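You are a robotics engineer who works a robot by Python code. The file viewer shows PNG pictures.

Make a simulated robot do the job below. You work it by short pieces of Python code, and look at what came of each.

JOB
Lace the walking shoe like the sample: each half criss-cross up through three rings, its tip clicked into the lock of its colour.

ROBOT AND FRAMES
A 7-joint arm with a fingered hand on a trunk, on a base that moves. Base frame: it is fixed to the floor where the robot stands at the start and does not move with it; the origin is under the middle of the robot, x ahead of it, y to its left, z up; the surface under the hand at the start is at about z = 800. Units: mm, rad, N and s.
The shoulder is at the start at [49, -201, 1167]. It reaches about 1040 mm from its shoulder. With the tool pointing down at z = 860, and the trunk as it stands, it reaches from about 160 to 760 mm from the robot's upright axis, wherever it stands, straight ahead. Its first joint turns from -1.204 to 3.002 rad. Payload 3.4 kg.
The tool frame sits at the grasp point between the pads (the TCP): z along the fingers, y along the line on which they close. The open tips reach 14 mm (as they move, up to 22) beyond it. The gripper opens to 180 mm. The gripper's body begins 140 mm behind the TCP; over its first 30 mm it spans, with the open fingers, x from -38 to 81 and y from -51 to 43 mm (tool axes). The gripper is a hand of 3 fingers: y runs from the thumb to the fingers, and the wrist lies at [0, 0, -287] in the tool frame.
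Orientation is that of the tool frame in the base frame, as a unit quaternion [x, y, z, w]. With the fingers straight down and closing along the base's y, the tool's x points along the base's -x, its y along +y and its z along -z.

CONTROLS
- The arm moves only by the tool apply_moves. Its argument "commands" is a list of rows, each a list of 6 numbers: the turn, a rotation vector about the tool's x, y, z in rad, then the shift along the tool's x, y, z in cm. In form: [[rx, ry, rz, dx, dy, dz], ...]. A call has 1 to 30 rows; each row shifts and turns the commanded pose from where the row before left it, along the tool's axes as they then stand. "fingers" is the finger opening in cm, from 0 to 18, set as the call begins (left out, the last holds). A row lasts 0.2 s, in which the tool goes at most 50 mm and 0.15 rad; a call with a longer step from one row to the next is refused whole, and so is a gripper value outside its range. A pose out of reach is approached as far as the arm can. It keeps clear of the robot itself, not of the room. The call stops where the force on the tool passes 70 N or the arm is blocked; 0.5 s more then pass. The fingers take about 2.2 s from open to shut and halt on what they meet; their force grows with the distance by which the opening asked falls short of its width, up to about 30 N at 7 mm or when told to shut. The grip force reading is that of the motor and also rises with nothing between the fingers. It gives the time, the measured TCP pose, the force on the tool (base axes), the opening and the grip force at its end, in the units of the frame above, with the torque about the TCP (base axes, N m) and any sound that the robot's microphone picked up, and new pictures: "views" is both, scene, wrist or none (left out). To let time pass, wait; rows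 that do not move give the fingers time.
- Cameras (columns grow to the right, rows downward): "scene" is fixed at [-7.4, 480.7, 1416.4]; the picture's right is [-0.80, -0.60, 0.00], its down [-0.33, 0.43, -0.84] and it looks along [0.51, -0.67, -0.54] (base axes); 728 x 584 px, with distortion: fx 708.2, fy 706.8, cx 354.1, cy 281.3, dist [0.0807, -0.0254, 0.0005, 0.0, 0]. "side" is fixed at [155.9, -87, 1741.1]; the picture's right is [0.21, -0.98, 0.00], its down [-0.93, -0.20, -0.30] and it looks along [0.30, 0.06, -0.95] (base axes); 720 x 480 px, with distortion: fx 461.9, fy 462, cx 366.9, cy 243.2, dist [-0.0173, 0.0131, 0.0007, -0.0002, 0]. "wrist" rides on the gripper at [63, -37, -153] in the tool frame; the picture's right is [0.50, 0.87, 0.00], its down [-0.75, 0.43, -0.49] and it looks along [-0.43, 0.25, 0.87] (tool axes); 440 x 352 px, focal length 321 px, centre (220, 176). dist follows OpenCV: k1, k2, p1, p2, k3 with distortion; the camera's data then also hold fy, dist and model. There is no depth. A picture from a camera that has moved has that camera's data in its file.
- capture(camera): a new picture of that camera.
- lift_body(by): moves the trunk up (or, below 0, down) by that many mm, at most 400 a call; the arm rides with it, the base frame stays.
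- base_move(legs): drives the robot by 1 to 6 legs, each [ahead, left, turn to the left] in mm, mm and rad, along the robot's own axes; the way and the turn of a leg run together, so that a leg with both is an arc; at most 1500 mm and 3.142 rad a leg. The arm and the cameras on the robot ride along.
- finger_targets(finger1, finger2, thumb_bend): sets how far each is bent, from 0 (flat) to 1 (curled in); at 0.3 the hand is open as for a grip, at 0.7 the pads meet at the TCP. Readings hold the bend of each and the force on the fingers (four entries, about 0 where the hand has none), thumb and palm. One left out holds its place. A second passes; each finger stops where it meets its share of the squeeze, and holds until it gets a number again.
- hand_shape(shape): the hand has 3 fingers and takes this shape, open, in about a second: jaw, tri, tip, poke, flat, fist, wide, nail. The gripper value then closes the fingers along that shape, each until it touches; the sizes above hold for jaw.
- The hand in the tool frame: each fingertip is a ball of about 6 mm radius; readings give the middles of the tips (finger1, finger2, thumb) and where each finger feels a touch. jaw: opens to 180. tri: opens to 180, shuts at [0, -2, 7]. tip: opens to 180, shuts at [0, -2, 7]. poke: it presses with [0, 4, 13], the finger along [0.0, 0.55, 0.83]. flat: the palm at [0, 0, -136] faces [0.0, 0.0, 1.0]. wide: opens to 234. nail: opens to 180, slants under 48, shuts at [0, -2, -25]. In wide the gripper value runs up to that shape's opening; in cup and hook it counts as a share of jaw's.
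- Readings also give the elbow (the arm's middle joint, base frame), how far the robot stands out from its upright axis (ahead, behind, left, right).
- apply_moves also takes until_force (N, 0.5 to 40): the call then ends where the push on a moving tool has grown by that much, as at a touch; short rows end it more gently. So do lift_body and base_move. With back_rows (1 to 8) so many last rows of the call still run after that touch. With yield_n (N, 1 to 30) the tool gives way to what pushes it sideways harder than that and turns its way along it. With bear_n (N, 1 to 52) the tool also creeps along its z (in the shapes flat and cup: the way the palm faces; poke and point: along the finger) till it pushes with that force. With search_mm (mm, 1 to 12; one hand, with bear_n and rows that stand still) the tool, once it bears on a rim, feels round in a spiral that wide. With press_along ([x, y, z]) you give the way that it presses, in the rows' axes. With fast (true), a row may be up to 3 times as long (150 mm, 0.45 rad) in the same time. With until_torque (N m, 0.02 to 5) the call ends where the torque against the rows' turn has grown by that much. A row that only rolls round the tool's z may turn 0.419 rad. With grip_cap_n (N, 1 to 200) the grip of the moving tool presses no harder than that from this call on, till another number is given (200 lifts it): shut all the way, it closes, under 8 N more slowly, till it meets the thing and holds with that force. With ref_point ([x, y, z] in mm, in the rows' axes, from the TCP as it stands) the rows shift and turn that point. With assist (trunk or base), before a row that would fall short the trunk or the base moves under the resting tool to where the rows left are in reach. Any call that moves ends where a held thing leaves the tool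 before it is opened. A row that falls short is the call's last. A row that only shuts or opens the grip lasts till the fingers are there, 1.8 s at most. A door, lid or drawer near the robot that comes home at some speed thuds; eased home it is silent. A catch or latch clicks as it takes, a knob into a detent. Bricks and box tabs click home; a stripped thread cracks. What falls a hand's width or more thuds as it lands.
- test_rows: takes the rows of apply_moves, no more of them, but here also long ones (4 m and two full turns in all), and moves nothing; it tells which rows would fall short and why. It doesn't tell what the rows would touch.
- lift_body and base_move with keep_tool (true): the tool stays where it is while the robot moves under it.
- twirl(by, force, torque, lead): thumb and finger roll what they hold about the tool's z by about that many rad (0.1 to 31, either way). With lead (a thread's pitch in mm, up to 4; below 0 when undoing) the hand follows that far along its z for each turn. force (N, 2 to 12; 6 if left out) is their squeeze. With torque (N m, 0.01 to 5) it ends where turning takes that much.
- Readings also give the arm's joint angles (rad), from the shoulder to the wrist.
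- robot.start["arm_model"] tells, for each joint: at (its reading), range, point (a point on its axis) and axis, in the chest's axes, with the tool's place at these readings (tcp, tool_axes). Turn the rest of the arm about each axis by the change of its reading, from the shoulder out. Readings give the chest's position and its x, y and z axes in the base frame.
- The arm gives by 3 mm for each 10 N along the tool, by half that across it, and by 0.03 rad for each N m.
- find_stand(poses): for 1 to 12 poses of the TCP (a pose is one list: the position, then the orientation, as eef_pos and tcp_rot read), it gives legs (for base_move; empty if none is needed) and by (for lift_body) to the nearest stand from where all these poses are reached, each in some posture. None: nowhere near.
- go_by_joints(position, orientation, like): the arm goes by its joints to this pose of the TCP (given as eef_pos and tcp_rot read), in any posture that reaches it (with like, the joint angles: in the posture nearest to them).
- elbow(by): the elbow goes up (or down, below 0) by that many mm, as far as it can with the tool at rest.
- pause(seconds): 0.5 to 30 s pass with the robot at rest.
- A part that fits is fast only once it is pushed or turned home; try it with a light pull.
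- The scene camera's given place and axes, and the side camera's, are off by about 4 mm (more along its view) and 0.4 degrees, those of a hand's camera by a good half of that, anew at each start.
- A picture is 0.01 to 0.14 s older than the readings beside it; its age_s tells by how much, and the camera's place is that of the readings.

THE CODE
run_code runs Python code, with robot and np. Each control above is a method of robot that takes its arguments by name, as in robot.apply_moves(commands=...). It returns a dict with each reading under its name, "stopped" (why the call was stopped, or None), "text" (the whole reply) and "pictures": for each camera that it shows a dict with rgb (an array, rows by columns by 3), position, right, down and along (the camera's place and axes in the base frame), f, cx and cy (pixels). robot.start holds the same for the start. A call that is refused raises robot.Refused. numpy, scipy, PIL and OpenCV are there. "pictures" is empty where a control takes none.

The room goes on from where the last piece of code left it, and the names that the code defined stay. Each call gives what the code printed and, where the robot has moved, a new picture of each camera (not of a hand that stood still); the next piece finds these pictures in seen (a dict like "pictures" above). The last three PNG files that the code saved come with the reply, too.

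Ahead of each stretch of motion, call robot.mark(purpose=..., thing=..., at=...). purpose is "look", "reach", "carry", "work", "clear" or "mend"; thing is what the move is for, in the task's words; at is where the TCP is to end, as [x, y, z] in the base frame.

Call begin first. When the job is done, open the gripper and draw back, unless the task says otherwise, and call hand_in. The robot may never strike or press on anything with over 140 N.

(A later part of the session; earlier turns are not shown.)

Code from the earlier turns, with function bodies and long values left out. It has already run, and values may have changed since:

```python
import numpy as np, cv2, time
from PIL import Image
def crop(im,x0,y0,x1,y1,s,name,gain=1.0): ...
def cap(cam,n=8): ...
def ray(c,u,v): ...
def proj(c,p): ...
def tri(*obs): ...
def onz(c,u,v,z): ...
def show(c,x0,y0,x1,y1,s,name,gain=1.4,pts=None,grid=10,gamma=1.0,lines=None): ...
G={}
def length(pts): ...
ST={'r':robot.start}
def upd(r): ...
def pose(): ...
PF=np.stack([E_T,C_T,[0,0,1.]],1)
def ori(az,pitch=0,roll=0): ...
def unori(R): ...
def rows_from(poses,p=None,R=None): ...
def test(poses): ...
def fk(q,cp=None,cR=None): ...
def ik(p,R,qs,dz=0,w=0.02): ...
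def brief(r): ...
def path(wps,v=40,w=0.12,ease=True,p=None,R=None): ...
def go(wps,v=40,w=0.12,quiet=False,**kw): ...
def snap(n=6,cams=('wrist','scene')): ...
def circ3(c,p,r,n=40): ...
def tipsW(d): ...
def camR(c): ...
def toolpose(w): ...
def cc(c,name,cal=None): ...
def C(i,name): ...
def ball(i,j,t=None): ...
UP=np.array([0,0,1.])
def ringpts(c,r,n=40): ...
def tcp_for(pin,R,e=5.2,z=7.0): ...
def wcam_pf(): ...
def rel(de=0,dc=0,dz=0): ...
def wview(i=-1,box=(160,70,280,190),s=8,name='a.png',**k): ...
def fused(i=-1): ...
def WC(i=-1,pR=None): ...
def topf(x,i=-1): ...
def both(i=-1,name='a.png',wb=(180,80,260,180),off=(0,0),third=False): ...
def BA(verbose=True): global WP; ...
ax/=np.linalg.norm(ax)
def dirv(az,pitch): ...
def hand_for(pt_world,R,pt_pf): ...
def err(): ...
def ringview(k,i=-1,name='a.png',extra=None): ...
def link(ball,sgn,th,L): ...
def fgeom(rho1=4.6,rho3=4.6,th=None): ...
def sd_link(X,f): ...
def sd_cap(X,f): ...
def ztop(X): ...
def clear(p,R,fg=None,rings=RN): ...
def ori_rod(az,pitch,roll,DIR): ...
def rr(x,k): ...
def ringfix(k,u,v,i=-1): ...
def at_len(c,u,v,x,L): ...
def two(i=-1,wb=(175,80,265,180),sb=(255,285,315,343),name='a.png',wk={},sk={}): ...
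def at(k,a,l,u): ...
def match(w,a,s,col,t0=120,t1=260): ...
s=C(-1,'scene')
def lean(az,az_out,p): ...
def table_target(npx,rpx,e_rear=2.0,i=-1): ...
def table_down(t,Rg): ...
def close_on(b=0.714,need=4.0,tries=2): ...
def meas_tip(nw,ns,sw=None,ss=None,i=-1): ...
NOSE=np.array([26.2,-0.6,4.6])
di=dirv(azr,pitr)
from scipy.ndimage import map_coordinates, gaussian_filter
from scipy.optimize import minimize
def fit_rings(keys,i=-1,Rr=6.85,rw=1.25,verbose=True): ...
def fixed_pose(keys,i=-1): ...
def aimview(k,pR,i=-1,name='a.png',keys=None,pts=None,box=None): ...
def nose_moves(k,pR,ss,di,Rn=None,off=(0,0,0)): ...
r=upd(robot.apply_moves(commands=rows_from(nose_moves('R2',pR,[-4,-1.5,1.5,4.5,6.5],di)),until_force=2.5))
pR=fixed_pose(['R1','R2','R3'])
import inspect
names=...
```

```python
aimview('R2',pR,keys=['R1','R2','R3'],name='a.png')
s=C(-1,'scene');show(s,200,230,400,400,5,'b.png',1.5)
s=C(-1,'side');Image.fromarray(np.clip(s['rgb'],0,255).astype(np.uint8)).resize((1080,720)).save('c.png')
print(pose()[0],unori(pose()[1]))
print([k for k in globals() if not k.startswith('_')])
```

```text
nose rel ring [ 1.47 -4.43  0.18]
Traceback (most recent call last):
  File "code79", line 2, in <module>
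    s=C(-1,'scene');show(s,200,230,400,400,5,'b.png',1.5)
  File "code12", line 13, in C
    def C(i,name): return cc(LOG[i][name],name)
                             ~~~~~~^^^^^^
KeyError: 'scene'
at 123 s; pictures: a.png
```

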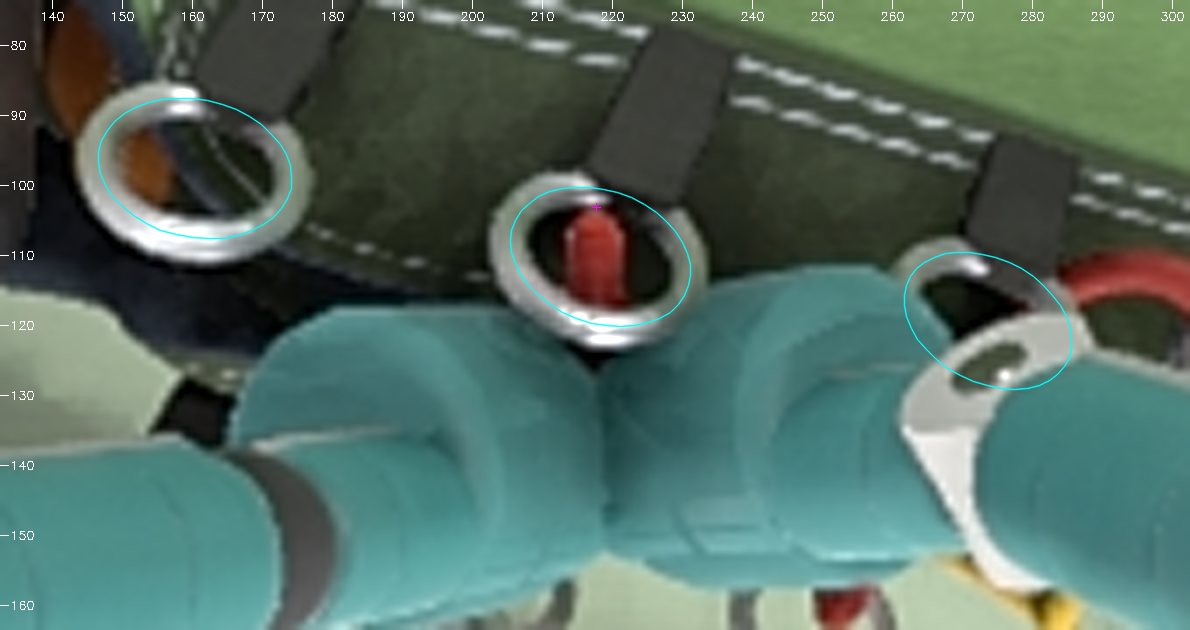

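```python
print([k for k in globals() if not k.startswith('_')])
P=nose_moves('R2',pR,[7,9.5,11.5,13,14,15],di)
E0=pR[0]-pose()[0]
for p_,R_ in P: print(p_,clear(p_+E0,R_))
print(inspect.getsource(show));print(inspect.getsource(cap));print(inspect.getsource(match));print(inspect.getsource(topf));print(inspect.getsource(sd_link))
```

```text
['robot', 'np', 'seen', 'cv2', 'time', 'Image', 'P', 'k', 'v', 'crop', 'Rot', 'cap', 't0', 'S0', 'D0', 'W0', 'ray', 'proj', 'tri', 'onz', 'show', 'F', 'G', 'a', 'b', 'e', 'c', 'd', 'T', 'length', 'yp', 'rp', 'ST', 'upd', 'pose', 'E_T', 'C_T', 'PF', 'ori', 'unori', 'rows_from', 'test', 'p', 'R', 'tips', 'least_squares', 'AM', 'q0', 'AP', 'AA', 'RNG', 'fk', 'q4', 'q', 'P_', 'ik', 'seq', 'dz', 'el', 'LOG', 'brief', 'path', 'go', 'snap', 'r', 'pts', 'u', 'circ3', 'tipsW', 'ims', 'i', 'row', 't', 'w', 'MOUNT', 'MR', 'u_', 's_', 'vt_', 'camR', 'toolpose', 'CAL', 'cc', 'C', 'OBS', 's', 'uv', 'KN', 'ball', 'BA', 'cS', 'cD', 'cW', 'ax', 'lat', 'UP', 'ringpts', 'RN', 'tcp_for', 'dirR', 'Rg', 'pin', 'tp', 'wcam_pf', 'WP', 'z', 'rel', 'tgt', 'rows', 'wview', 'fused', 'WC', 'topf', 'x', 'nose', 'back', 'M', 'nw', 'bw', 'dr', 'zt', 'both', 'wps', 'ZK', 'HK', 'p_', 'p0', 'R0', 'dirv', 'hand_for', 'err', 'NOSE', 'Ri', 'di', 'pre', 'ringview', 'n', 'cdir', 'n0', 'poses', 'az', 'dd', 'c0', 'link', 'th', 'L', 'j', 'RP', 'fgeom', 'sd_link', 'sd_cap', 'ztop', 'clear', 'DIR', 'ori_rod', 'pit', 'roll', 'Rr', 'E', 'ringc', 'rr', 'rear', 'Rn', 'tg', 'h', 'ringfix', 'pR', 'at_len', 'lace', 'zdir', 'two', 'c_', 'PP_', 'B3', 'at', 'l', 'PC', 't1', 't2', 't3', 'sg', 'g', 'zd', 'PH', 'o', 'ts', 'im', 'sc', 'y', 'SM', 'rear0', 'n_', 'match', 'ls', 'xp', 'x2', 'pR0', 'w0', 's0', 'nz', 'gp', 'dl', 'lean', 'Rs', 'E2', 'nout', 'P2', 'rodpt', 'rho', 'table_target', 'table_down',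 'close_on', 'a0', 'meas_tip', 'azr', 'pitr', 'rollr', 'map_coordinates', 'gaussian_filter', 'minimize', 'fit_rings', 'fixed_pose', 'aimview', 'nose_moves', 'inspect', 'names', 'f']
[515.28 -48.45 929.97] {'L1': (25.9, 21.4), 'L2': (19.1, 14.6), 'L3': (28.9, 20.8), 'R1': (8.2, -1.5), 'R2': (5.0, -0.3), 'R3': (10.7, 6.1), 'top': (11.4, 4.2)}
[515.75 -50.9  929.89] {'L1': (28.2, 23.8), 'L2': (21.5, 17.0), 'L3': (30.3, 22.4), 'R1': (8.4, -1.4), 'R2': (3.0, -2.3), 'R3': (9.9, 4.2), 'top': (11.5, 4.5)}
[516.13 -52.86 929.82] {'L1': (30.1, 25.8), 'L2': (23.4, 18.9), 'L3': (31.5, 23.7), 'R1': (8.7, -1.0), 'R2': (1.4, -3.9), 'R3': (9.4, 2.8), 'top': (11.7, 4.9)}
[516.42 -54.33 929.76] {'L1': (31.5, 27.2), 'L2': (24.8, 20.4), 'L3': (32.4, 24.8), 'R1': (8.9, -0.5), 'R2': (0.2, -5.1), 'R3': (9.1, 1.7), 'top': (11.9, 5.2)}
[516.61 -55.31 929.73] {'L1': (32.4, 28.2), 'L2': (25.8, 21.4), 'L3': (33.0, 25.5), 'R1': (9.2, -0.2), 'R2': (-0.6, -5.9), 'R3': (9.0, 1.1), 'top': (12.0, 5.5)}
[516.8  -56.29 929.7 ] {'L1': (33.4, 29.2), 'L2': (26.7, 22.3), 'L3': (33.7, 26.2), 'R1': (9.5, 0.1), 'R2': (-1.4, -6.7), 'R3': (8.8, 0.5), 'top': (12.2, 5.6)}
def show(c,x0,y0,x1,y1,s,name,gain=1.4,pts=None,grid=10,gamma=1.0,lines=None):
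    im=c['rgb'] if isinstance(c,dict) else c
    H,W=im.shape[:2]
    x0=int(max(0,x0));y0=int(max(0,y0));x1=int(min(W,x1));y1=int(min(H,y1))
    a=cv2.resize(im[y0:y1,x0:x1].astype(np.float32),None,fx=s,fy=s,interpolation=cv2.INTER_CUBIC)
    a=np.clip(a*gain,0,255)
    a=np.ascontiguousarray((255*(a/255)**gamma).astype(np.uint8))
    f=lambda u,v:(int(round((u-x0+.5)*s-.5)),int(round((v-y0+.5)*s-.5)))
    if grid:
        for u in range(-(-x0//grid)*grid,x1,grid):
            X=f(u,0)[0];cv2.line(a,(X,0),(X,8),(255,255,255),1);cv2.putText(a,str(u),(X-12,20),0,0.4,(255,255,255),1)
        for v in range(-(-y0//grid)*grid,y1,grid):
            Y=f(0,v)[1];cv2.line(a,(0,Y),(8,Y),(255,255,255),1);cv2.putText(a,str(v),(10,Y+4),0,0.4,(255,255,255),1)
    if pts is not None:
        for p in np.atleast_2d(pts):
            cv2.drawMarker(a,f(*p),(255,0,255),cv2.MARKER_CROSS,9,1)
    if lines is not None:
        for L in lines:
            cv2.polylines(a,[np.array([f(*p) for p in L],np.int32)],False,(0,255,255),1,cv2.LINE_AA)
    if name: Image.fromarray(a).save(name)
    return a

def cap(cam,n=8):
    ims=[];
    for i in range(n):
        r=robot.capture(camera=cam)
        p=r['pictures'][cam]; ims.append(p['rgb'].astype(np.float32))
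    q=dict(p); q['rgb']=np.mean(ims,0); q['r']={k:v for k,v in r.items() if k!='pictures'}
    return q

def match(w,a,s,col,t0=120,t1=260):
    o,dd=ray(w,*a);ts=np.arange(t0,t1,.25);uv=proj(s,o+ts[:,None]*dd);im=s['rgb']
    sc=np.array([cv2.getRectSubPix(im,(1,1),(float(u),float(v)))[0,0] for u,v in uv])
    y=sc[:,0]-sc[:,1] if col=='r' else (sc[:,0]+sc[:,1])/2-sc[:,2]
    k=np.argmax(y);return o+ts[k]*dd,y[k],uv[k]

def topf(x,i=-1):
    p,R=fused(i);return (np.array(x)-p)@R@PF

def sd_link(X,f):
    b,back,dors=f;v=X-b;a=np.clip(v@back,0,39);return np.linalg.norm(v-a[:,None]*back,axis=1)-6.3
at 123 s; pictures: none, as the robot has not moved
```

```python
P=nose_moves('R2',pR,[7,9.5,11.5,13,14,15],di)
robot.mark(purpose='work',thing='red tip through second right ring',at=[float(x) for x in P[-1][0]])
r=upd(robot.apply_moves(commands=rows_from(P),until_force=2.5));brief(r)
snap(6,('wrist','scene','side'))
pR=fixed_pose(['R1','R2','R3'])
aimview('R2',pR,keys=['R1','R2','R3'],name='a.png')
s=C(-1,'scene');u,v=proj(s,G['R2']);show(s,u-45,v-40,u+45,v+35,12,'b.png',1.7,pts=proj(s,pR[0]+pR[1]@PF@NOSE))
```

```text
t 124.5 stop stopped in row 6: the force on the tool changed by as much as was asked; the commanded pose now lies on the row's line, as far along as the tool got pos [518.9 -54.3 928.1] ori [287.83  22.79  18.6 ] F [-0.7, 0.7, 1.2] w 0.0 bend [0.71, 0.18, 0.7] ff [0.1, 0.0, 0.0, 0.1, 0.0, 0.1]
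   tips [[3.0, 3.2, 5.6], [-99.2, 57.3, 0.1], [0.1, -2.4, 7.8]] q [ 1.34  0.87 -1.88  2.09  1.07 -0.74 -1.5 ]
    joints allow a turn about the tool's z of: [5.76, -1.92] | stopped in row 6: the force on the tool changed by as much as was asked; the commanded pose now lies on the row's line, as far along as the tool got
snap 55
rings seen shifted by (cam) [-0.27 -0.09 -0.46] world [ 0.28 -0.38  0.27] score 52.5
nose rel ring [  4.5  -12.89  -1.5 ]
at 125 s; pictures: scene, wrist, side, a.png, b.png
```

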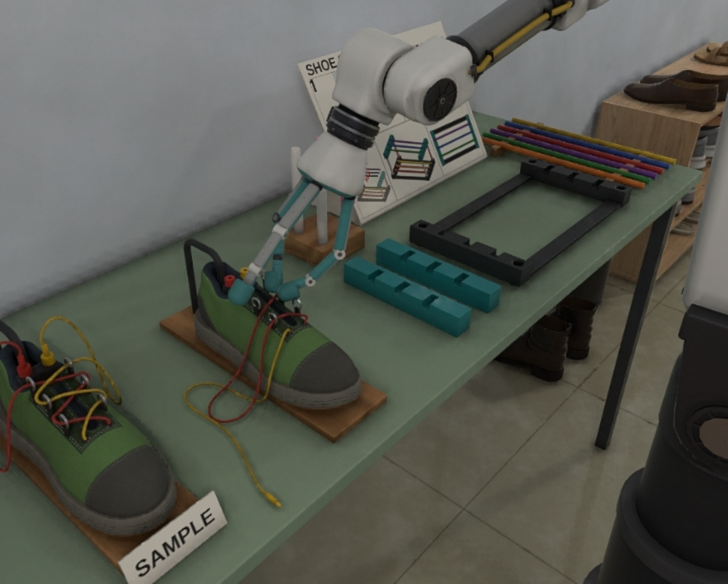

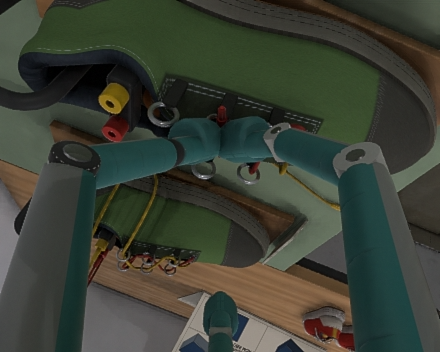

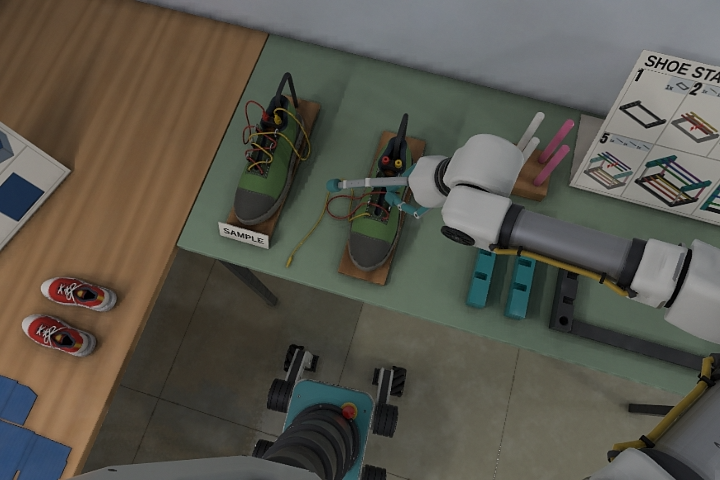

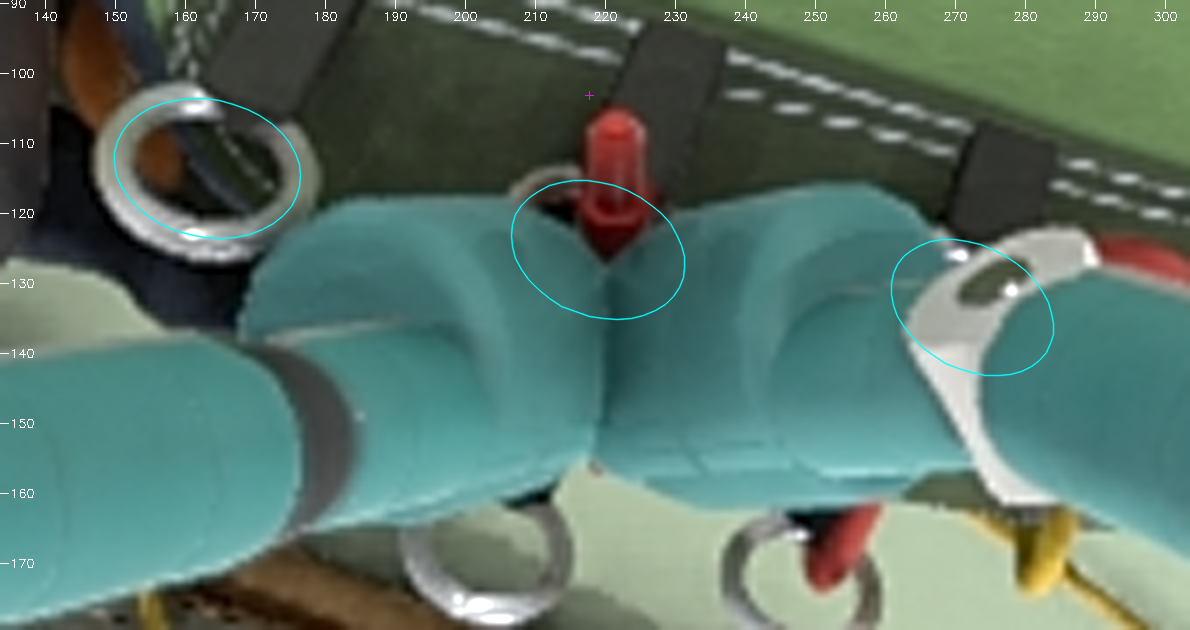

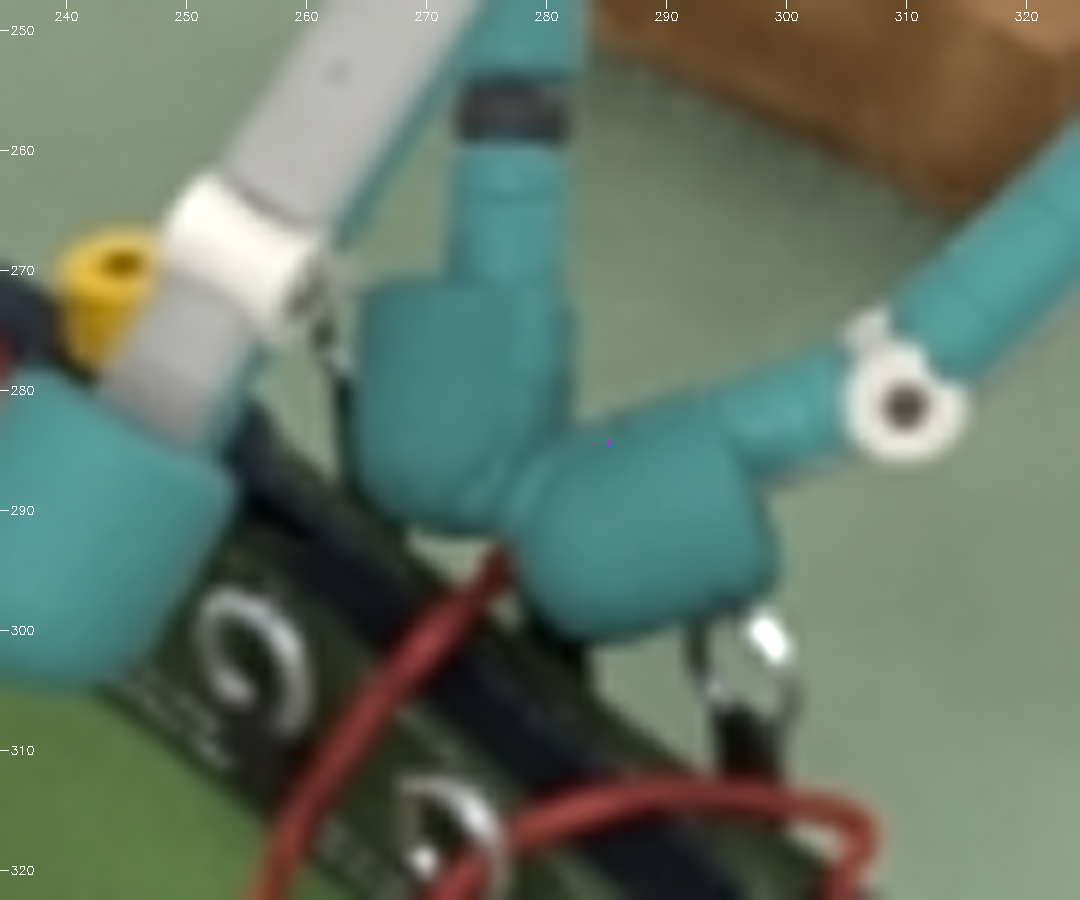

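```python
w=WC(-1,pR)
for name,uv in (('nose',(221.4,105)),('step',(221,119.5))):
    for dz in (-1,-2.6,-4,-6):
        x=onz(w,*uv,G['R2'][2]+dz);print(name,dz,rr(x,'R2'))
print(rr(w['position'],'R2'), rr(pR[0]+pR[1]@PF@np.array([0,0,7]),'R2'))
show(w,195,95,250,140,20,'a.png',2.3,gamma=0.8,lines=[proj(w,ringpts(G['R2'],6.85))])
d=C(-1,'side');u,v=proj(d,G['R2']);show(d,u-30,v-25,u+30,v+25,16,'b.png',1.8,pts=proj(d,G['R2']))
print(clear(*pR))
```

```text
nose -1 [  2.36 -13.15  -1.  ]
nose -2.6 [  2.47 -11.63  -2.6 ]
nose -4 [  2.56 -10.29  -4.  ]
nose -6 [ 2.69 -8.39 -6.  ]
step -1 [ 0.07 -3.43 -1.  ]
step -2.6 [ 0.14 -1.78 -2.6 ]
step -4 [ 0.21 -0.33 -4.  ]
step -6 [ 0.3   1.74 -6.  ]
[  -5.58 -127.66  119.13] [-4.67 10.48  6.39]
{'L1': (32.0, 27.7), 'L2': (25.1, 20.7), 'L3': (32.0, 24.6), 'R1': (8.8, -0.5), 'R2': (-1.2, -6.4), 'R3': (7.6, 0.6), 'top': (10.7, 4.1)}
at 125 s; pictures: a.png, b.png
```

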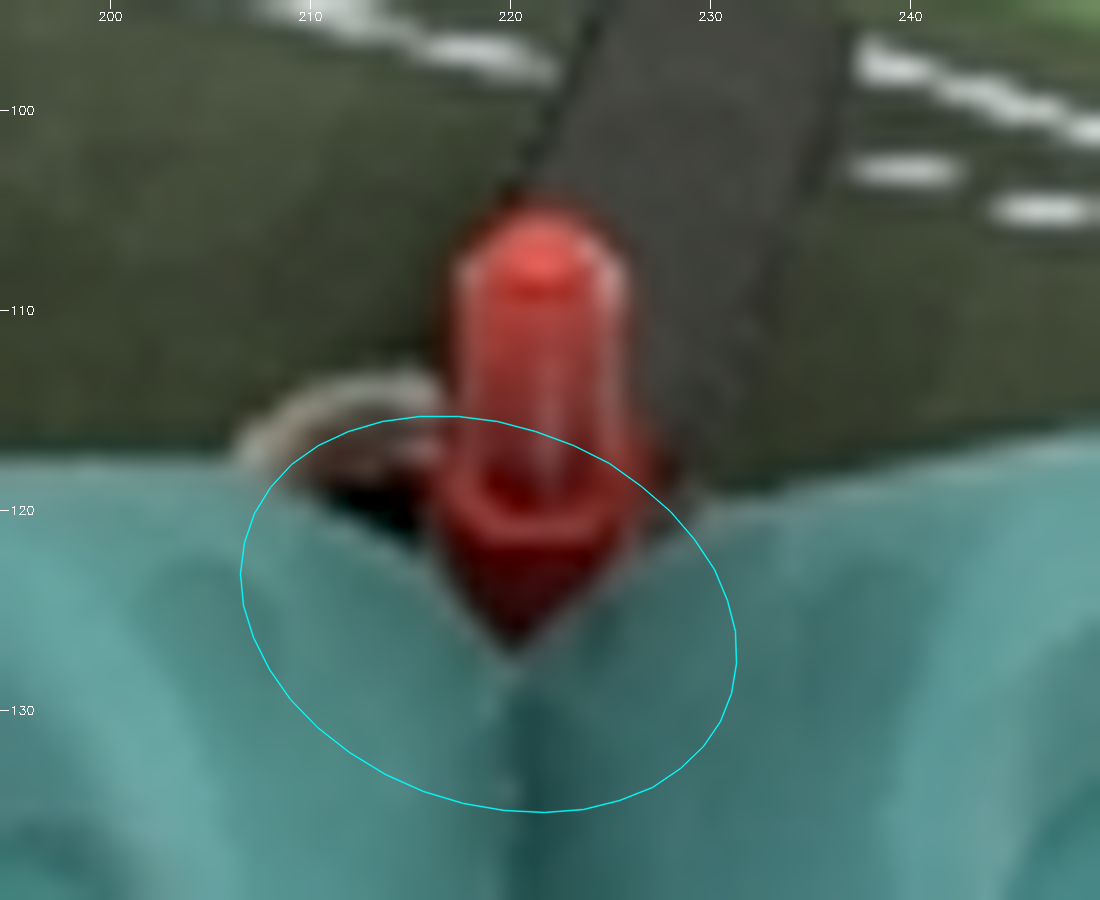

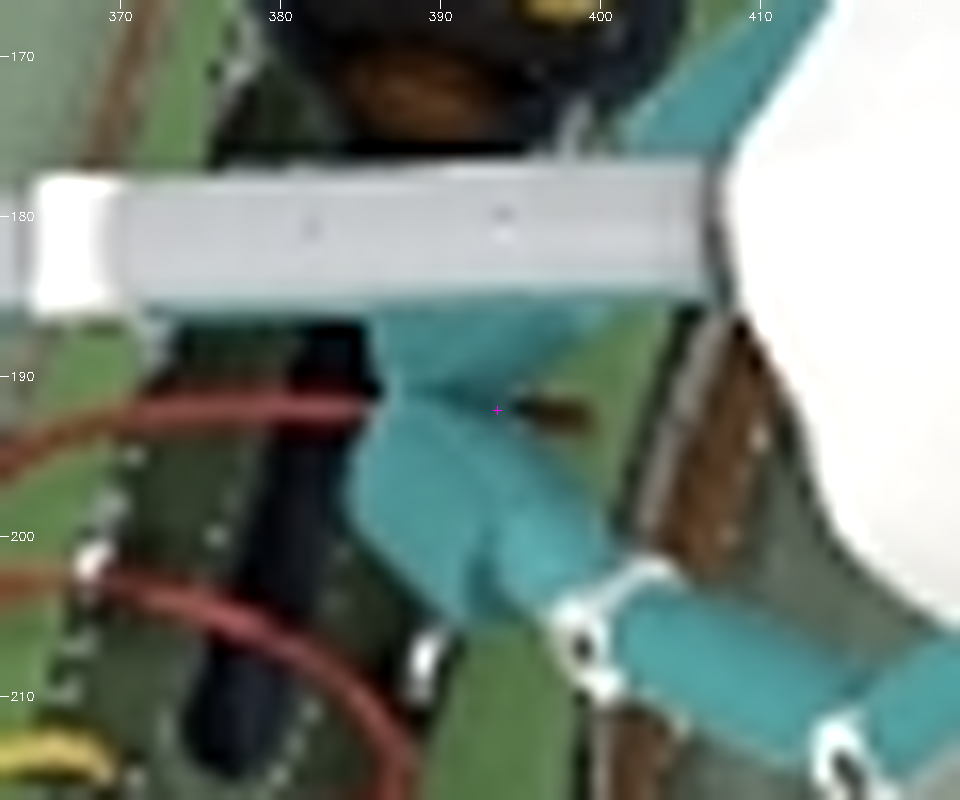

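```python
s=C(-1,'scene');d=C(-1,'side')
for uv in ((385,192),(380,191.8),(375,192),(370,192.3)):
    x,sc_,q=match(d,uv,s,'r',830,930);print(uv,rr(x,'R2'),sc_,q)
n=at('R2',2.4,-12,-2.3);b=at('R2',-3.7,12.2,-3)
print(proj(s,b),proj(d,n),proj(d,b))
for up in (0,-3,-6): print(up,rr(onz(s,276,294,G['R2'][2]+up),'R2'))
show(s,255,275,300,320,20,'a.png',2.4,gamma=0.8,pts=proj(s,np.array([n,b])),lines=[proj(s,ringpts(G['R2'],6.85))])
print(np.array(ST['r']['fingertips'])@PF)
for t_ in np.array(ST['r']['fingertips'])[[0,2]]: print(rr(pR[0]+pR[1]@t_,'R2'))
```

```text
(385, 192) [  0.15  16.93 -10.5 ] 39.679607 [271.06 301.05]
(380, 191.8) [ -0.73  26.76 -13.86] 35.18917 [265.98 306.76]
(375, 192) [ -3.85  36.11 -14.02] 34.53692 [262.16 310.97]
(370, 192.3) [ -6.5   45.58 -15.75] 25.035286 [258.04 316.19]
[275.54 295.77] [399.84 193.12] [386.96 192.81]
0 [-4.56 11.99 -0.  ]
-3 [-1.17  9.03 -3.  ]
-6 [ 2.21  6.07 -6.  ]
[[   1.      4.27    5.6 ]
 [-114.56    0.02    0.1 ]
 [   1.29   -2.03    7.8 ]]
[-8.5   7.96  5.97]
[-2.22 10.23  5.79]
at 125 s; pictures: a.png
```

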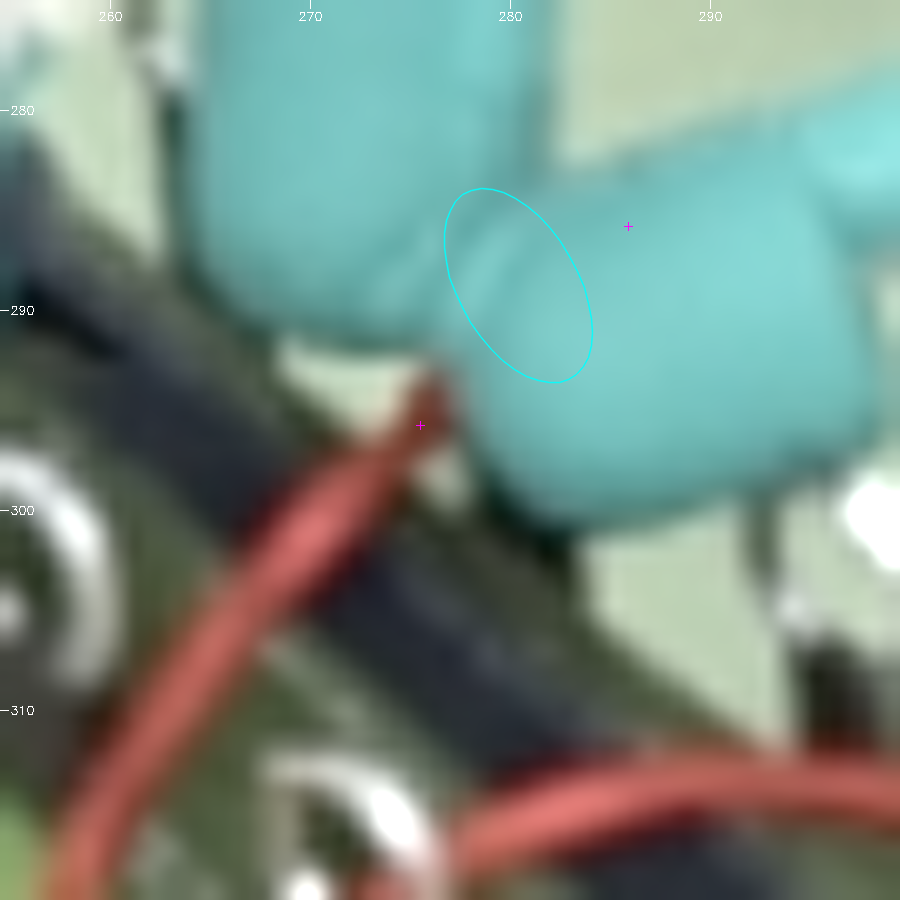

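```python
BC=np.array([1.2,1.1,6.7])
print(rr(pR[0]+pR[1]@PF@BC,'R2'),clear(*pR,fg=fgeom(3.6,3.6)))
for az,pit,ro in ((284,8,17),(280,4,17),(276,0,17),(276,-6,17)):
    for off in ((-4,8,4),(-3,7,3),(-3,6,2),(-2,6,1)):
        p_,R_=hand_for(at('R2',*off),ori(az,pit,ro),BC);c_=clear(p_,R_,fg=fgeom(3.6,3.6),rings=['R1','R2','R3'])
        print(az,pit,off,{k:v[0] for k,v in c_.items()},'nail',rr(p_+R_@PF@np.array([1.2,1.1,15]),'R2'))
```

```text
[-5.32  9.05  5.86] {'L1': (31.8, 27.3), 'L2': (24.9, 20.4), 'L3': (32.4, 24.8), 'R1': (9.4, 0.1), 'R2': (-1.0, -6.4), 'R3': (8.1, 1.6), 'top': (10.8, 4.1)}
284 8 (-4, 8, 4) {'R1': 9.8, 'R2': -2.4, 'R3': 9.0, 'top': 9.1} nail [-2.03  9.8  -3.86]
284 8 (-3, 7, 3) {'R1': 9.8, 'R2': -4.0, 'R3': 7.6, 'top': 8.3} nail [-1.03  8.8  -4.86]
284 8 (-3, 6, 2) {'R1': 9.2, 'R2': -5.0, 'R3': 7.0, 'top': 7.7} nail [-1.03  7.8  -5.86]
284 8 (-2, 6, 1) {'R1': 9.3, 'R2': -5.9, 'R3': 5.6, 'top': 6.5} nail [-0.03  7.8  -6.86]
280 4 (-4, 8, 4) {'R1': 9.6, 'R2': -1.8, 'R3': 10.0, 'top': 9.2} nail [-1.78  9.12 -3.92]
280 4 (-3, 7, 3) {'R1': 9.5, 'R2': -3.4, 'R3': 8.5, 'top': 8.3} nail [-0.78  8.12 -4.92]
280 4 (-3, 6, 2) {'R1': 8.8, 'R2': -4.5, 'R3': 7.9, 'top': 7.7} nail [-0.78  7.12 -5.92]
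280 4 (-2, 6, 1) {'R1': 8.8, 'R2': -5.3, 'R3': 6.6, 'top': 6.5} nail [ 0.22  7.12 -6.92]
276 0 (-4, 8, 4) {'R1': 9.5, 'R2': -1.4, 'R3': 10.8, 'top': 9.2} nail [-1.61  8.42 -3.94]
276 0 (-3, 7, 3) {'R1': 9.3, 'R2': -2.9, 'R3': 9.3, 'top': 8.3} nail [-0.61  7.42 -4.94]
276 0 (-3, 6, 2) {'R1': 8.5, 'R2': -4.0, 'R3': 8.7, 'top': 7.7} nail [-0.61  6.42 -5.94]
276 0 (-2, 6, 1) {'R1': 8.4, 'R2': -4.6, 'R3': 7.4, 'top': 6.6} nail [ 0.39  6.42 -6.94]
276 -6 (-4, 8, 4) {'R1': 9.9, 'R2': -1.2, 'R3': 11.7, 'top': 9.3} nail [-1.47  7.6  -3.89]
276 -6 (-3, 7, 3) {'R1': 9.6, 'R2': -2.7, 'R3': 10.1, 'top': 8.4} nail [-0.47  6.6  -4.89]
276 -6 (-3, 6, 2) {'R1': 8.8, 'R2': -3.8, 'R3': 9.5, 'top': 7.8} nail [-0.47  5.6  -5.89]
276 -6 (-2, 6, 1) {'R1': 8.7, 'R2': -4.4, 'R3': 8.1, 'top': 6.6} nail [ 0.53  5.6  -6.89]
at 125 s; pictures: none, as the robot has not moved
```

```python
E0=pR[0]-pose()[0]
wp=[hand_for(at('R2',-5,9.8,5.0)-E0,ori(285,14,17.5),BC),hand_for(at('R2',-4.3,9.0,4.0)-E0,ori(281,5,17),BC),hand_for(at('R2',-4.0,8.2,3.6)-E0,ori(278,-2,17),BC)]
robot.mark(purpose='work',thing='red tip through second right ring',at=[float(x) for x in wp[-1][0]])
r=go(wp,v=4,w=0.07,until_force=2.5)
snap(6,('wrist','scene','side'))
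pR=fixed_pose(['R1','R2','R3'])
w=WC(-1,pR);u,v=proj(w,G['R2'])
show(w,u-75,v-40,u+75,v+50,8,'a.png',2.2,gamma=0.85,lines=[proj(w,ringpts(G[k],6.85)) for k in ('R1','R2','R3')])
s=C(-1,'scene');show(s,250,265,305,320,16,'b.png',2.0,gamma=0.85,lines=[proj(s,ringpts(G['R2'],6.85))])
print(rr(pR[0]+pR[1]@PF@BC,'R2'))
```

```text
t 126.7 stop None pos [516.8 -52.6 926.3] ori [278.13  -1.85  17.  ] F [0.4, -0.3, -0.7] w 0.0 bend [0.71, 0.18, 0.7] ff [0.0, 0.0, 0.1, 0.1, 0.0, 0.1]
   tips [[3.0, 3.8, 6.6], [-99.2, 57.3, 0.1], [0.2, -4.5, 6.2]] q [ 1.39  0.6  -1.93  2.11  0.87 -1.28 -1.07]
    joints allow a turn about the tool's z of: [5.585, -2.269]
snap 56
rings seen shifted by (cam) [ 0.37 -0.65  0.06] world [-0.17 -0.58 -0.45] score 40.6
[-5.34  8.14  4.72]
at 127 s; pictures: scene, wrist, side, a.png, b.png
```

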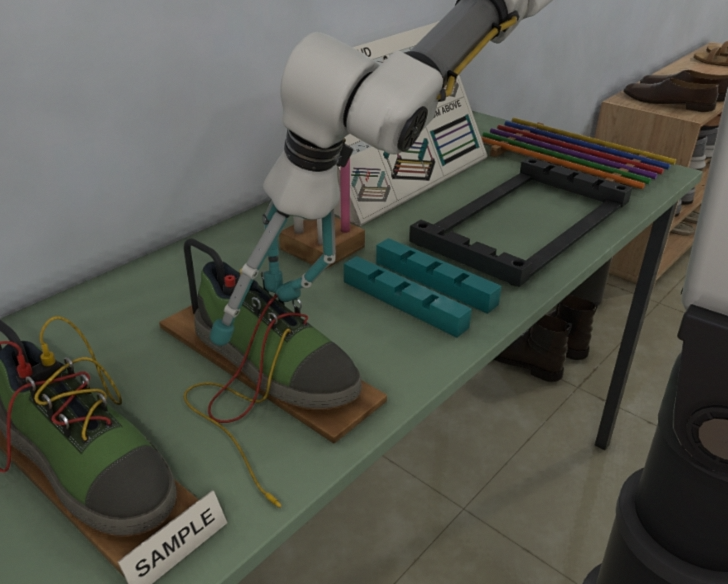

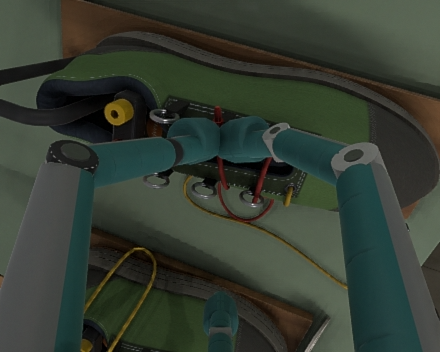

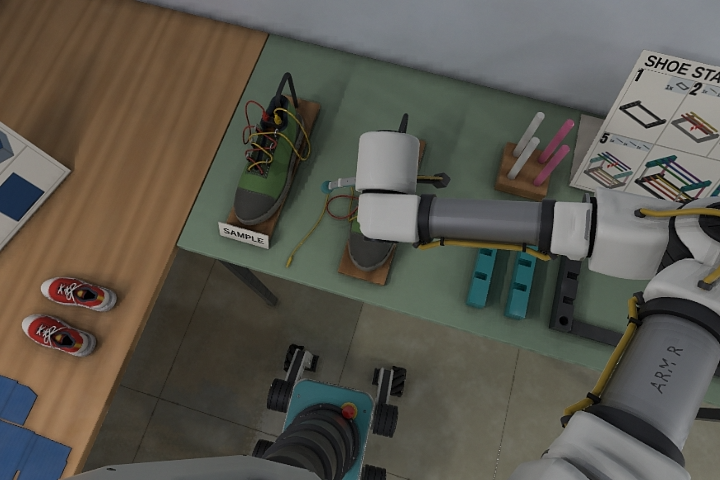

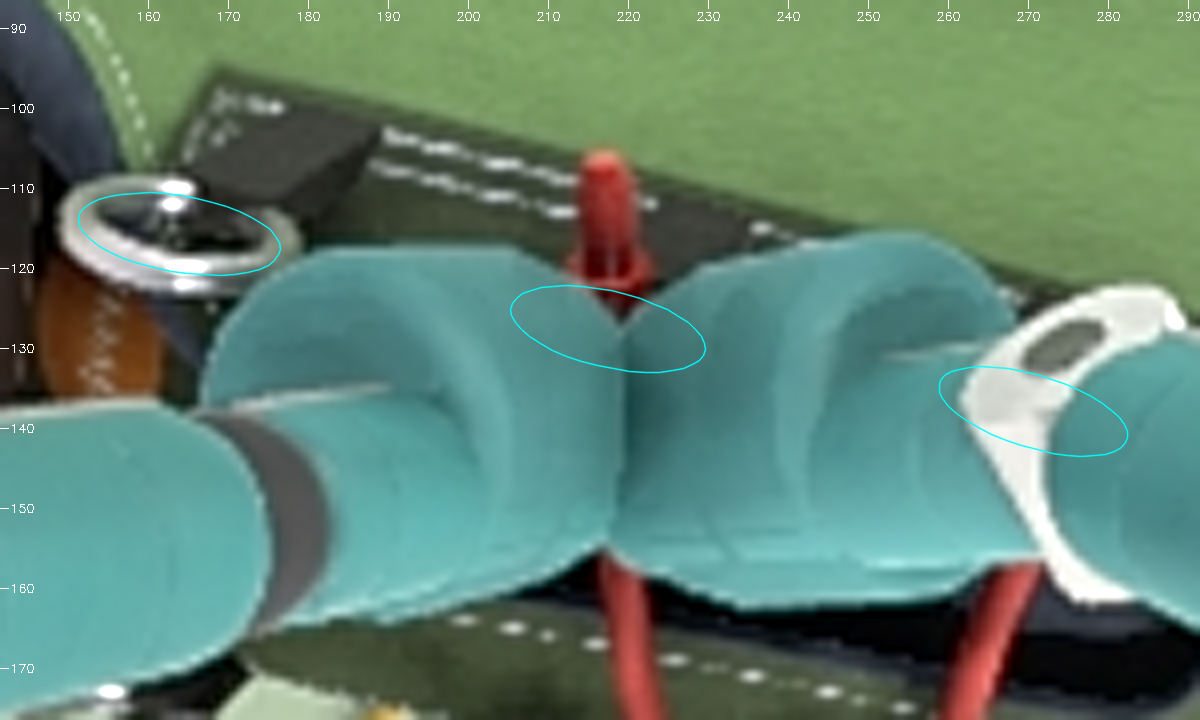

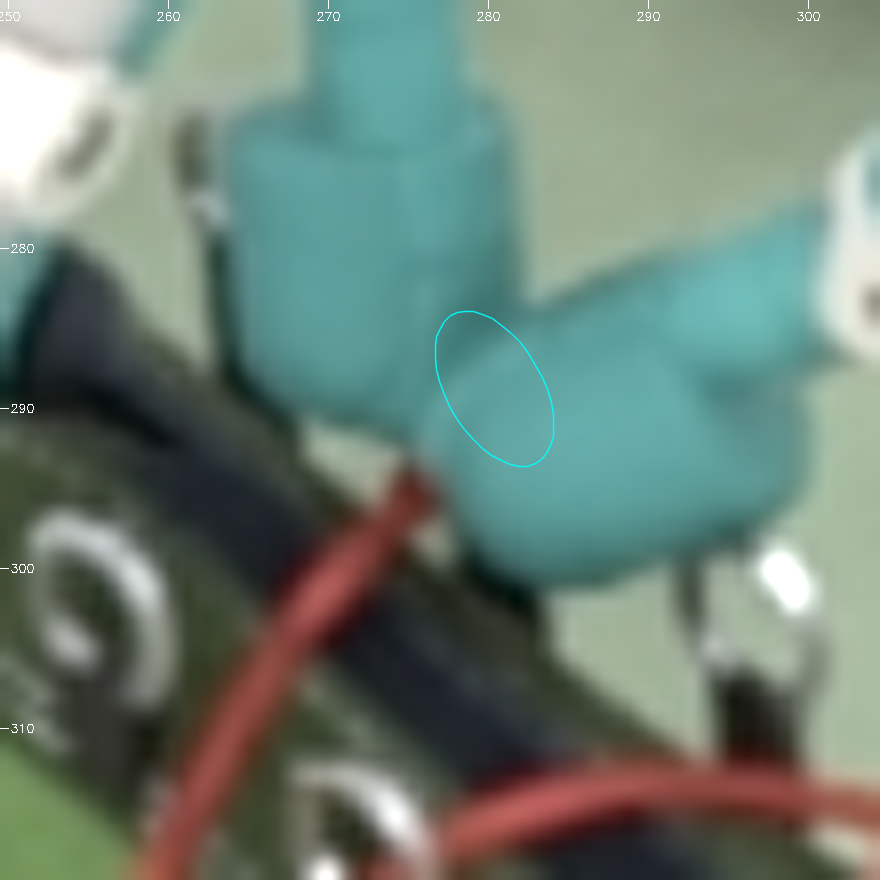

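```python
for name,uv in (('nose',(217,106)),('step',(217.7,120.3))):
    for dz in (2,0,-2.6,-5):
        x=onz(w,*uv,G['R2'][2]+dz);print(name,dz,rr(x,'R2'))
print(tri((w,217,106.3),(WC(55,(fused(55)[0]-np.array([0.28,-0.38,0.27]),fused(55)[1])),221.4,106.5)))
x=tri((w,217,106.3),(WC(55,(fused(55)[0]-np.array([0.28,-0.38,0.27]),fused(55)[1])),221.4,106.5))[0];print(rr(x,'R2'))
```

```text
nose 2 [  2.39 -12.34   2.  ]
nose 0 [  2.89 -11.64   0.  ]
nose -2.6 [  3.53 -10.74  -2.6 ]
nose -5 [ 4.12 -9.91 -5.  ]
step 2 [ 0.34 -4.82  2.  ]
step 0 [ 0.81 -4.03  0.  ]
step -2.6 [ 1.41 -3.01 -2.6 ]
step -5 [ 1.97 -2.06 -5.  ]
(array([525.23, -72.88, 913.76]), [0.6, 0.6])
[  2.71 -11.08  -1.81]
at 127 s; pictures: none, as the robot has not moved
```

```python
E0=pR[0]-pose()[0];Rp=ori(279,-2,14)
wp=[hand_for(at('R2',*o)-E0,Rp,BC) for o in ((-5,9.5,8.5),(-4.5,15,8.5),(-4.8,19.5,6),(-4.8,19.5,2.5),(-4.6,18,1.4),(-4.0,15,1.4),(-3.5,12.3,1.6))]
for p_,R_ in wp: print({k:v[0] for k,v in clear(p_+E0,R_,fg=fgeom(4,4)).items()})
robot.mark(purpose='work',thing='red tip through second right ring',at=[float(x) for x in wp[-1][0]])
r=upd(robot.apply_moves(commands=rows_from(wp),until_force=2.5));brief(r)
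snap(6,('wrist','scene'))
pR=fixed_pose(['R1','R2','R3'])
w=WC(-1,pR);u,v=proj(w,G['R2'])
show(w,u-75,v-40,u+75,v+50,8,'a.png',2.2,gamma=0.85,lines=[proj(w,ringpts(G[k],6.85)) for k in ('R1','R2','R3')])
s=C(-1,'scene');show(s,250,265,305,320,16,'b.png',2.0,gamma=0.85,lines=[proj(s,ringpts(G['R2'],6.85))])
print(rr(pR[0]+pR[1]@PF@BC,'R2'))
```

```text
{'L1': 32.5, 'L2': 24.8, 'L3': 31.8, 'R1': 13.5, 'R2': 1.5, 'R3': 13.5, 'top': 13.4}
{'L1': 28.3, 'L2': 19.4, 'L3': 27.0, 'R1': 15.0, 'R2': 6.1, 'R3': 15.4, 'top': 12.3}
{'L1': 23.7, 'L2': 14.7, 'L3': 23.2, 'R1': 14.5, 'R2': 9.2, 'R3': 16.9, 'top': 9.6}
{'L1': 22.6, 'L2': 14.9, 'L3': 22.8, 'R1': 11.6, 'R2': 8.3, 'R3': 15.1, 'top': 6.2}
{'L1': 23.6, 'L2': 16.6, 'L3': 23.8, 'R1': 10.1, 'R2': 6.6, 'R3': 13.5, 'top': 5.2}
{'L1': 26.4, 'L2': 19.5, 'L3': 26.0, 'R1': 9.3, 'R2': 3.8, 'R3': 11.4, 'top': 5.3}
{'L1': 29.0, 'L2': 22.1, 'L3': 28.1, 'R1': 9.1, 'R2': 1.3, 'R3': 9.8, 'top': 5.9}
t 128.8 stop None pos [519.4 -47.  924.8] ori [278.88  -2.16  13.89] F [-0.7, 0.7, 0.0] w 0.0 bend [0.71, 0.18, 0.7] ff [0.0, 0.0, 0.0, 0.0, 0.1, 0.0]
   tips [[3.0, 3.8, 6.6], [-99.2, 57.3, 0.1], [0.2, -4.5, 6.2]] q [ 1.4   0.57 -1.91  2.06  0.96 -1.28 -1.13]
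    joints allow a turn about the tool's z of: [5.585, -2.094]
snap 57
rings seen shifted by (cam) [-0.42 -0.62 -0.18] world [ 0.54 -0.56 -0.02] score 62.4
[-3.66 13.39  2.43]
at 129 s; pictures: scene, wrist, side, a.png, b.png
```

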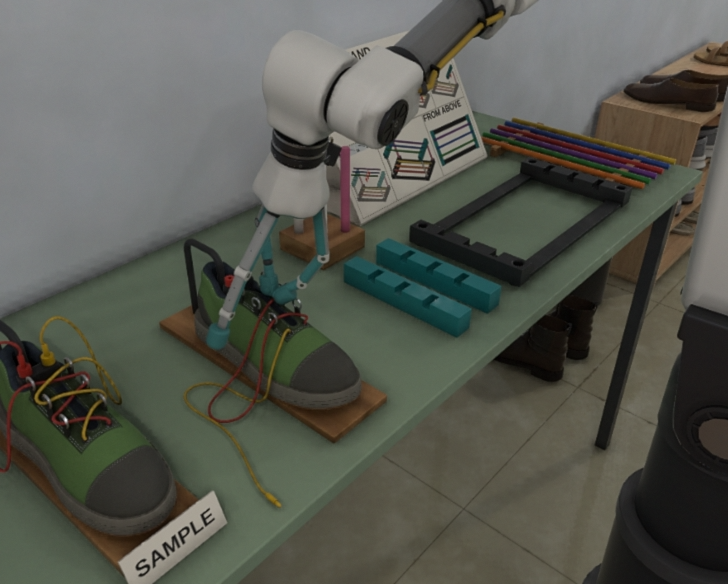

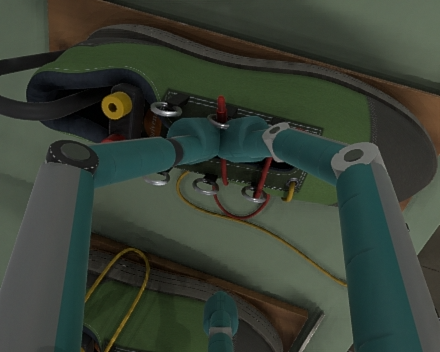

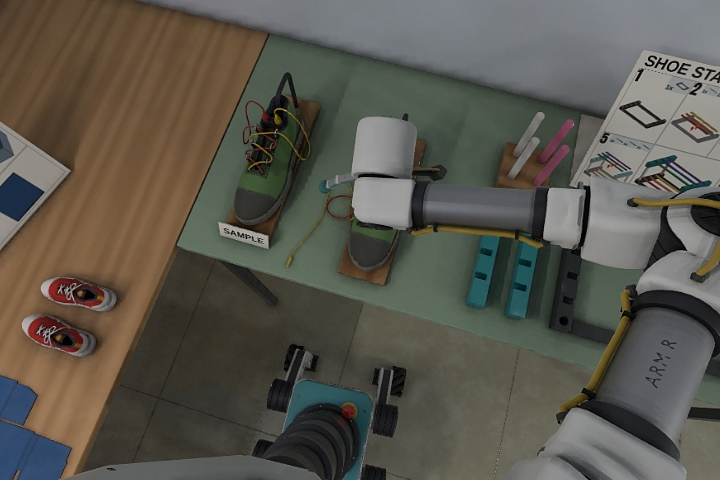

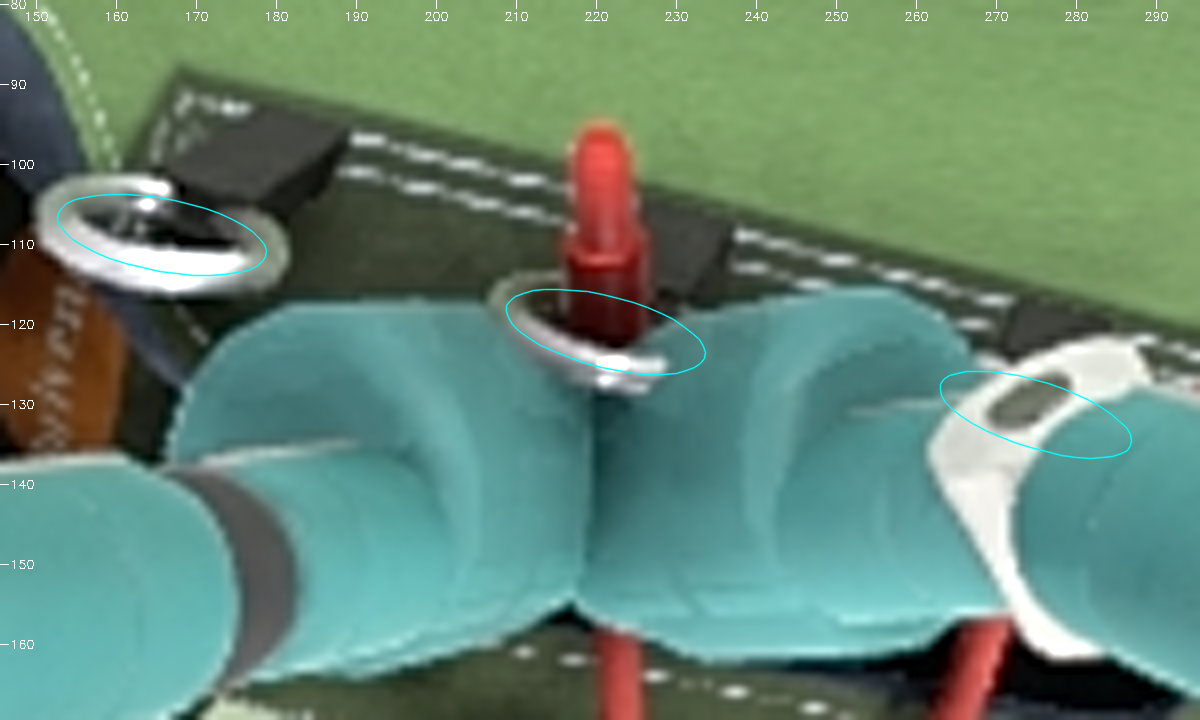

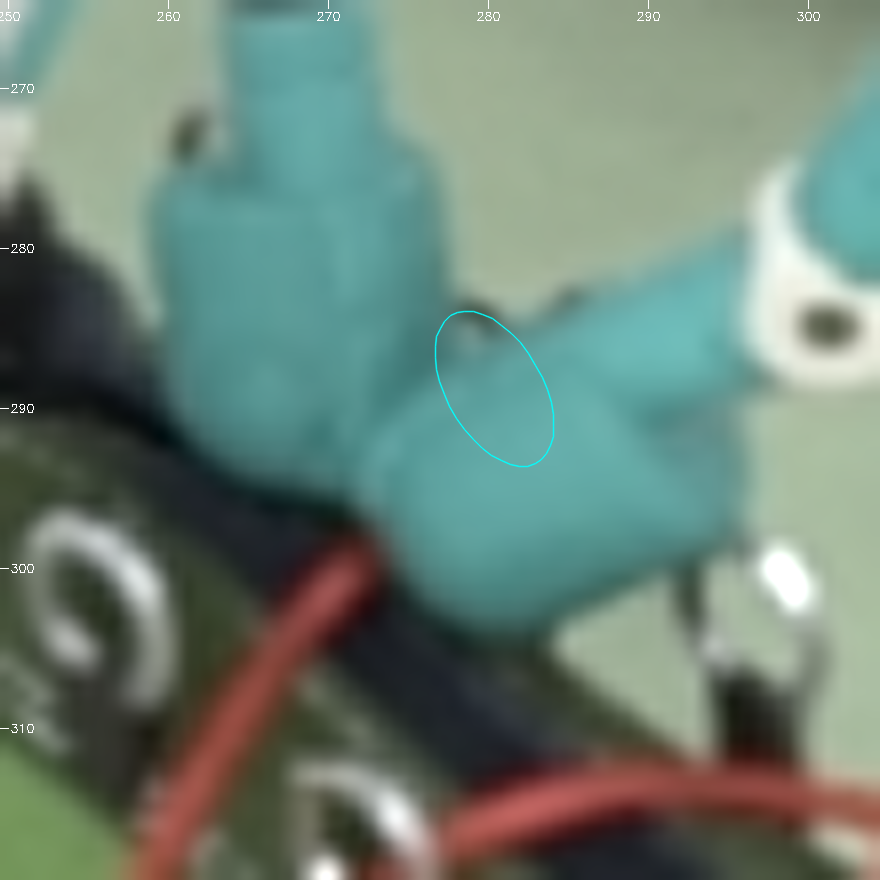

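```python
for name,uv in (('nose',(220.5,95)),('step',(221,110.5))):
    for dz in (2,0,-2.6,-5):
        x=onz(w,*uv,G['R2'][2]+dz);print(name,dz,rr(x,'R2'))
E0=pR[0]-pose()[0];Rh=ori(280,14,12)
wp=[hand_for(at('R2',-4,15,8)-E0,Rp,BC),hand_for(at('R2',-3.5,13,19)-E0,ori(279,2,14),BC),hand_for(at('R2',-0.5,0,21)-E0,ori(280,9,13),BC),hand_for(at('R2',0.5,-5,19)-E0,Rh,BC)]
for p_,R_ in path(wp,10,0.08): print({k:v[0] for k,v in clear(p_+E0,R_,fg=fgeom(4,4),rings=['R1','R2','R3']).items()})
robot.mark(purpose='reach',thing='red tip outside second right ring',at=[float(x) for x in wp[-1][0]])
r=go(wp,v=10,w=0.08)
r=upd(robot.finger_targets(finger1=0.665,thumb_bend=0.665));brief(r)
snap(6,('wrist','scene'))
pR=fixed_pose(['R1','R2','R3'])
w=WC(-1,pR);u,v=proj(w,G['R2'])
show(w,u-75,v-55,u+75,v+35,8,'a.png',2.2,gamma=0.85,lines=[proj(w,ringpts(G[k],6.85)) for k in ('R1','R2','R3')])
s=C(-1,'scene');show(s,255,260,315,315,16,'b.png',2.0,gamma=0.85,lines=[proj(s,ringpts(G['R2'],6.85))])
```

```text
nose 2 [  3.22 -13.9    2.  ]
nose 0 [  3.59 -13.32   0.  ]
nose -2.6 [  4.07 -12.57  -2.6 ]
nose -5 [  4.51 -11.88  -5.  ]
step 2 [ 1.1  -6.13  2.  ]
step 0 [ 1.44 -5.45  0.  ]
step -2.6 [ 1.89 -4.58 -2.6 ]
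step -5 [ 2.3  -3.77 -5.  ]
{'R1': 13.7, 'R2': 4.9, 'R3': 13.8, 'top': 10.5}
{'R1': 20.4, 'R2': 7.7, 'R3': 17.3, 'top': 18.7}
{'R1': 23.7, 'R2': 7.4, 'R3': 16.9, 'top': 23.5}
{'R1': 25.1, 'R2': 6.0, 'R3': 14.7, 'top': 26.0}
{'R1': 25.4, 'R2': 5.6, 'R3': 13.6, 'top': 26.3}
{'R1': 25.4, 'R2': 5.7, 'R3': 13.2, 'top': 26.2}
t 130.3 stop None pos [524.8 -68.4 941.7] ori [279.92  14.    11.97] F [-0.1, 0.2, 0.6] w 0.0 bend [0.71, 0.18, 0.7] ff [0.0, 0.0, 0.0, 0.0, 0.1, 0.1]
   tips [[3.0, 3.8, 6.6], [-99.2, 57.3, 0.1], [0.2, -4.5, 6.2]] q [ 1.38  0.79 -1.82  2.08  1.13 -1.01 -1.37]
    joints allow a turn about the tool's z of: [5.236, -1.92]
t 131.2 stop None pos [524.7 -68.1 941.7] ori [279.92  14.    11.97] F [0.0, -0.9, -0.7] w 11.5 bend [0.66, 0.18, 0.65] ff [0.1, 0.0, 0.1, 0.0, 0.1, 0.1]
   tips [[12.9, 8.2, 7.2], [-99.2, 57.3, 0.1], [0.1, -14.9, 7.3]] q [ 1.38  0.79 -1.82  2.08  1.13 -1.01 -1.36]
    mean force: [-0.48, -0.26, -0.17]
snap 58
rings seen shifted by (cam) [-0.63  0.18 -0.56] world [ 0.54 -0.19  0.64] score 26.7
at 131 s; pictures: scene, wrist, side, a.png, b.png
```

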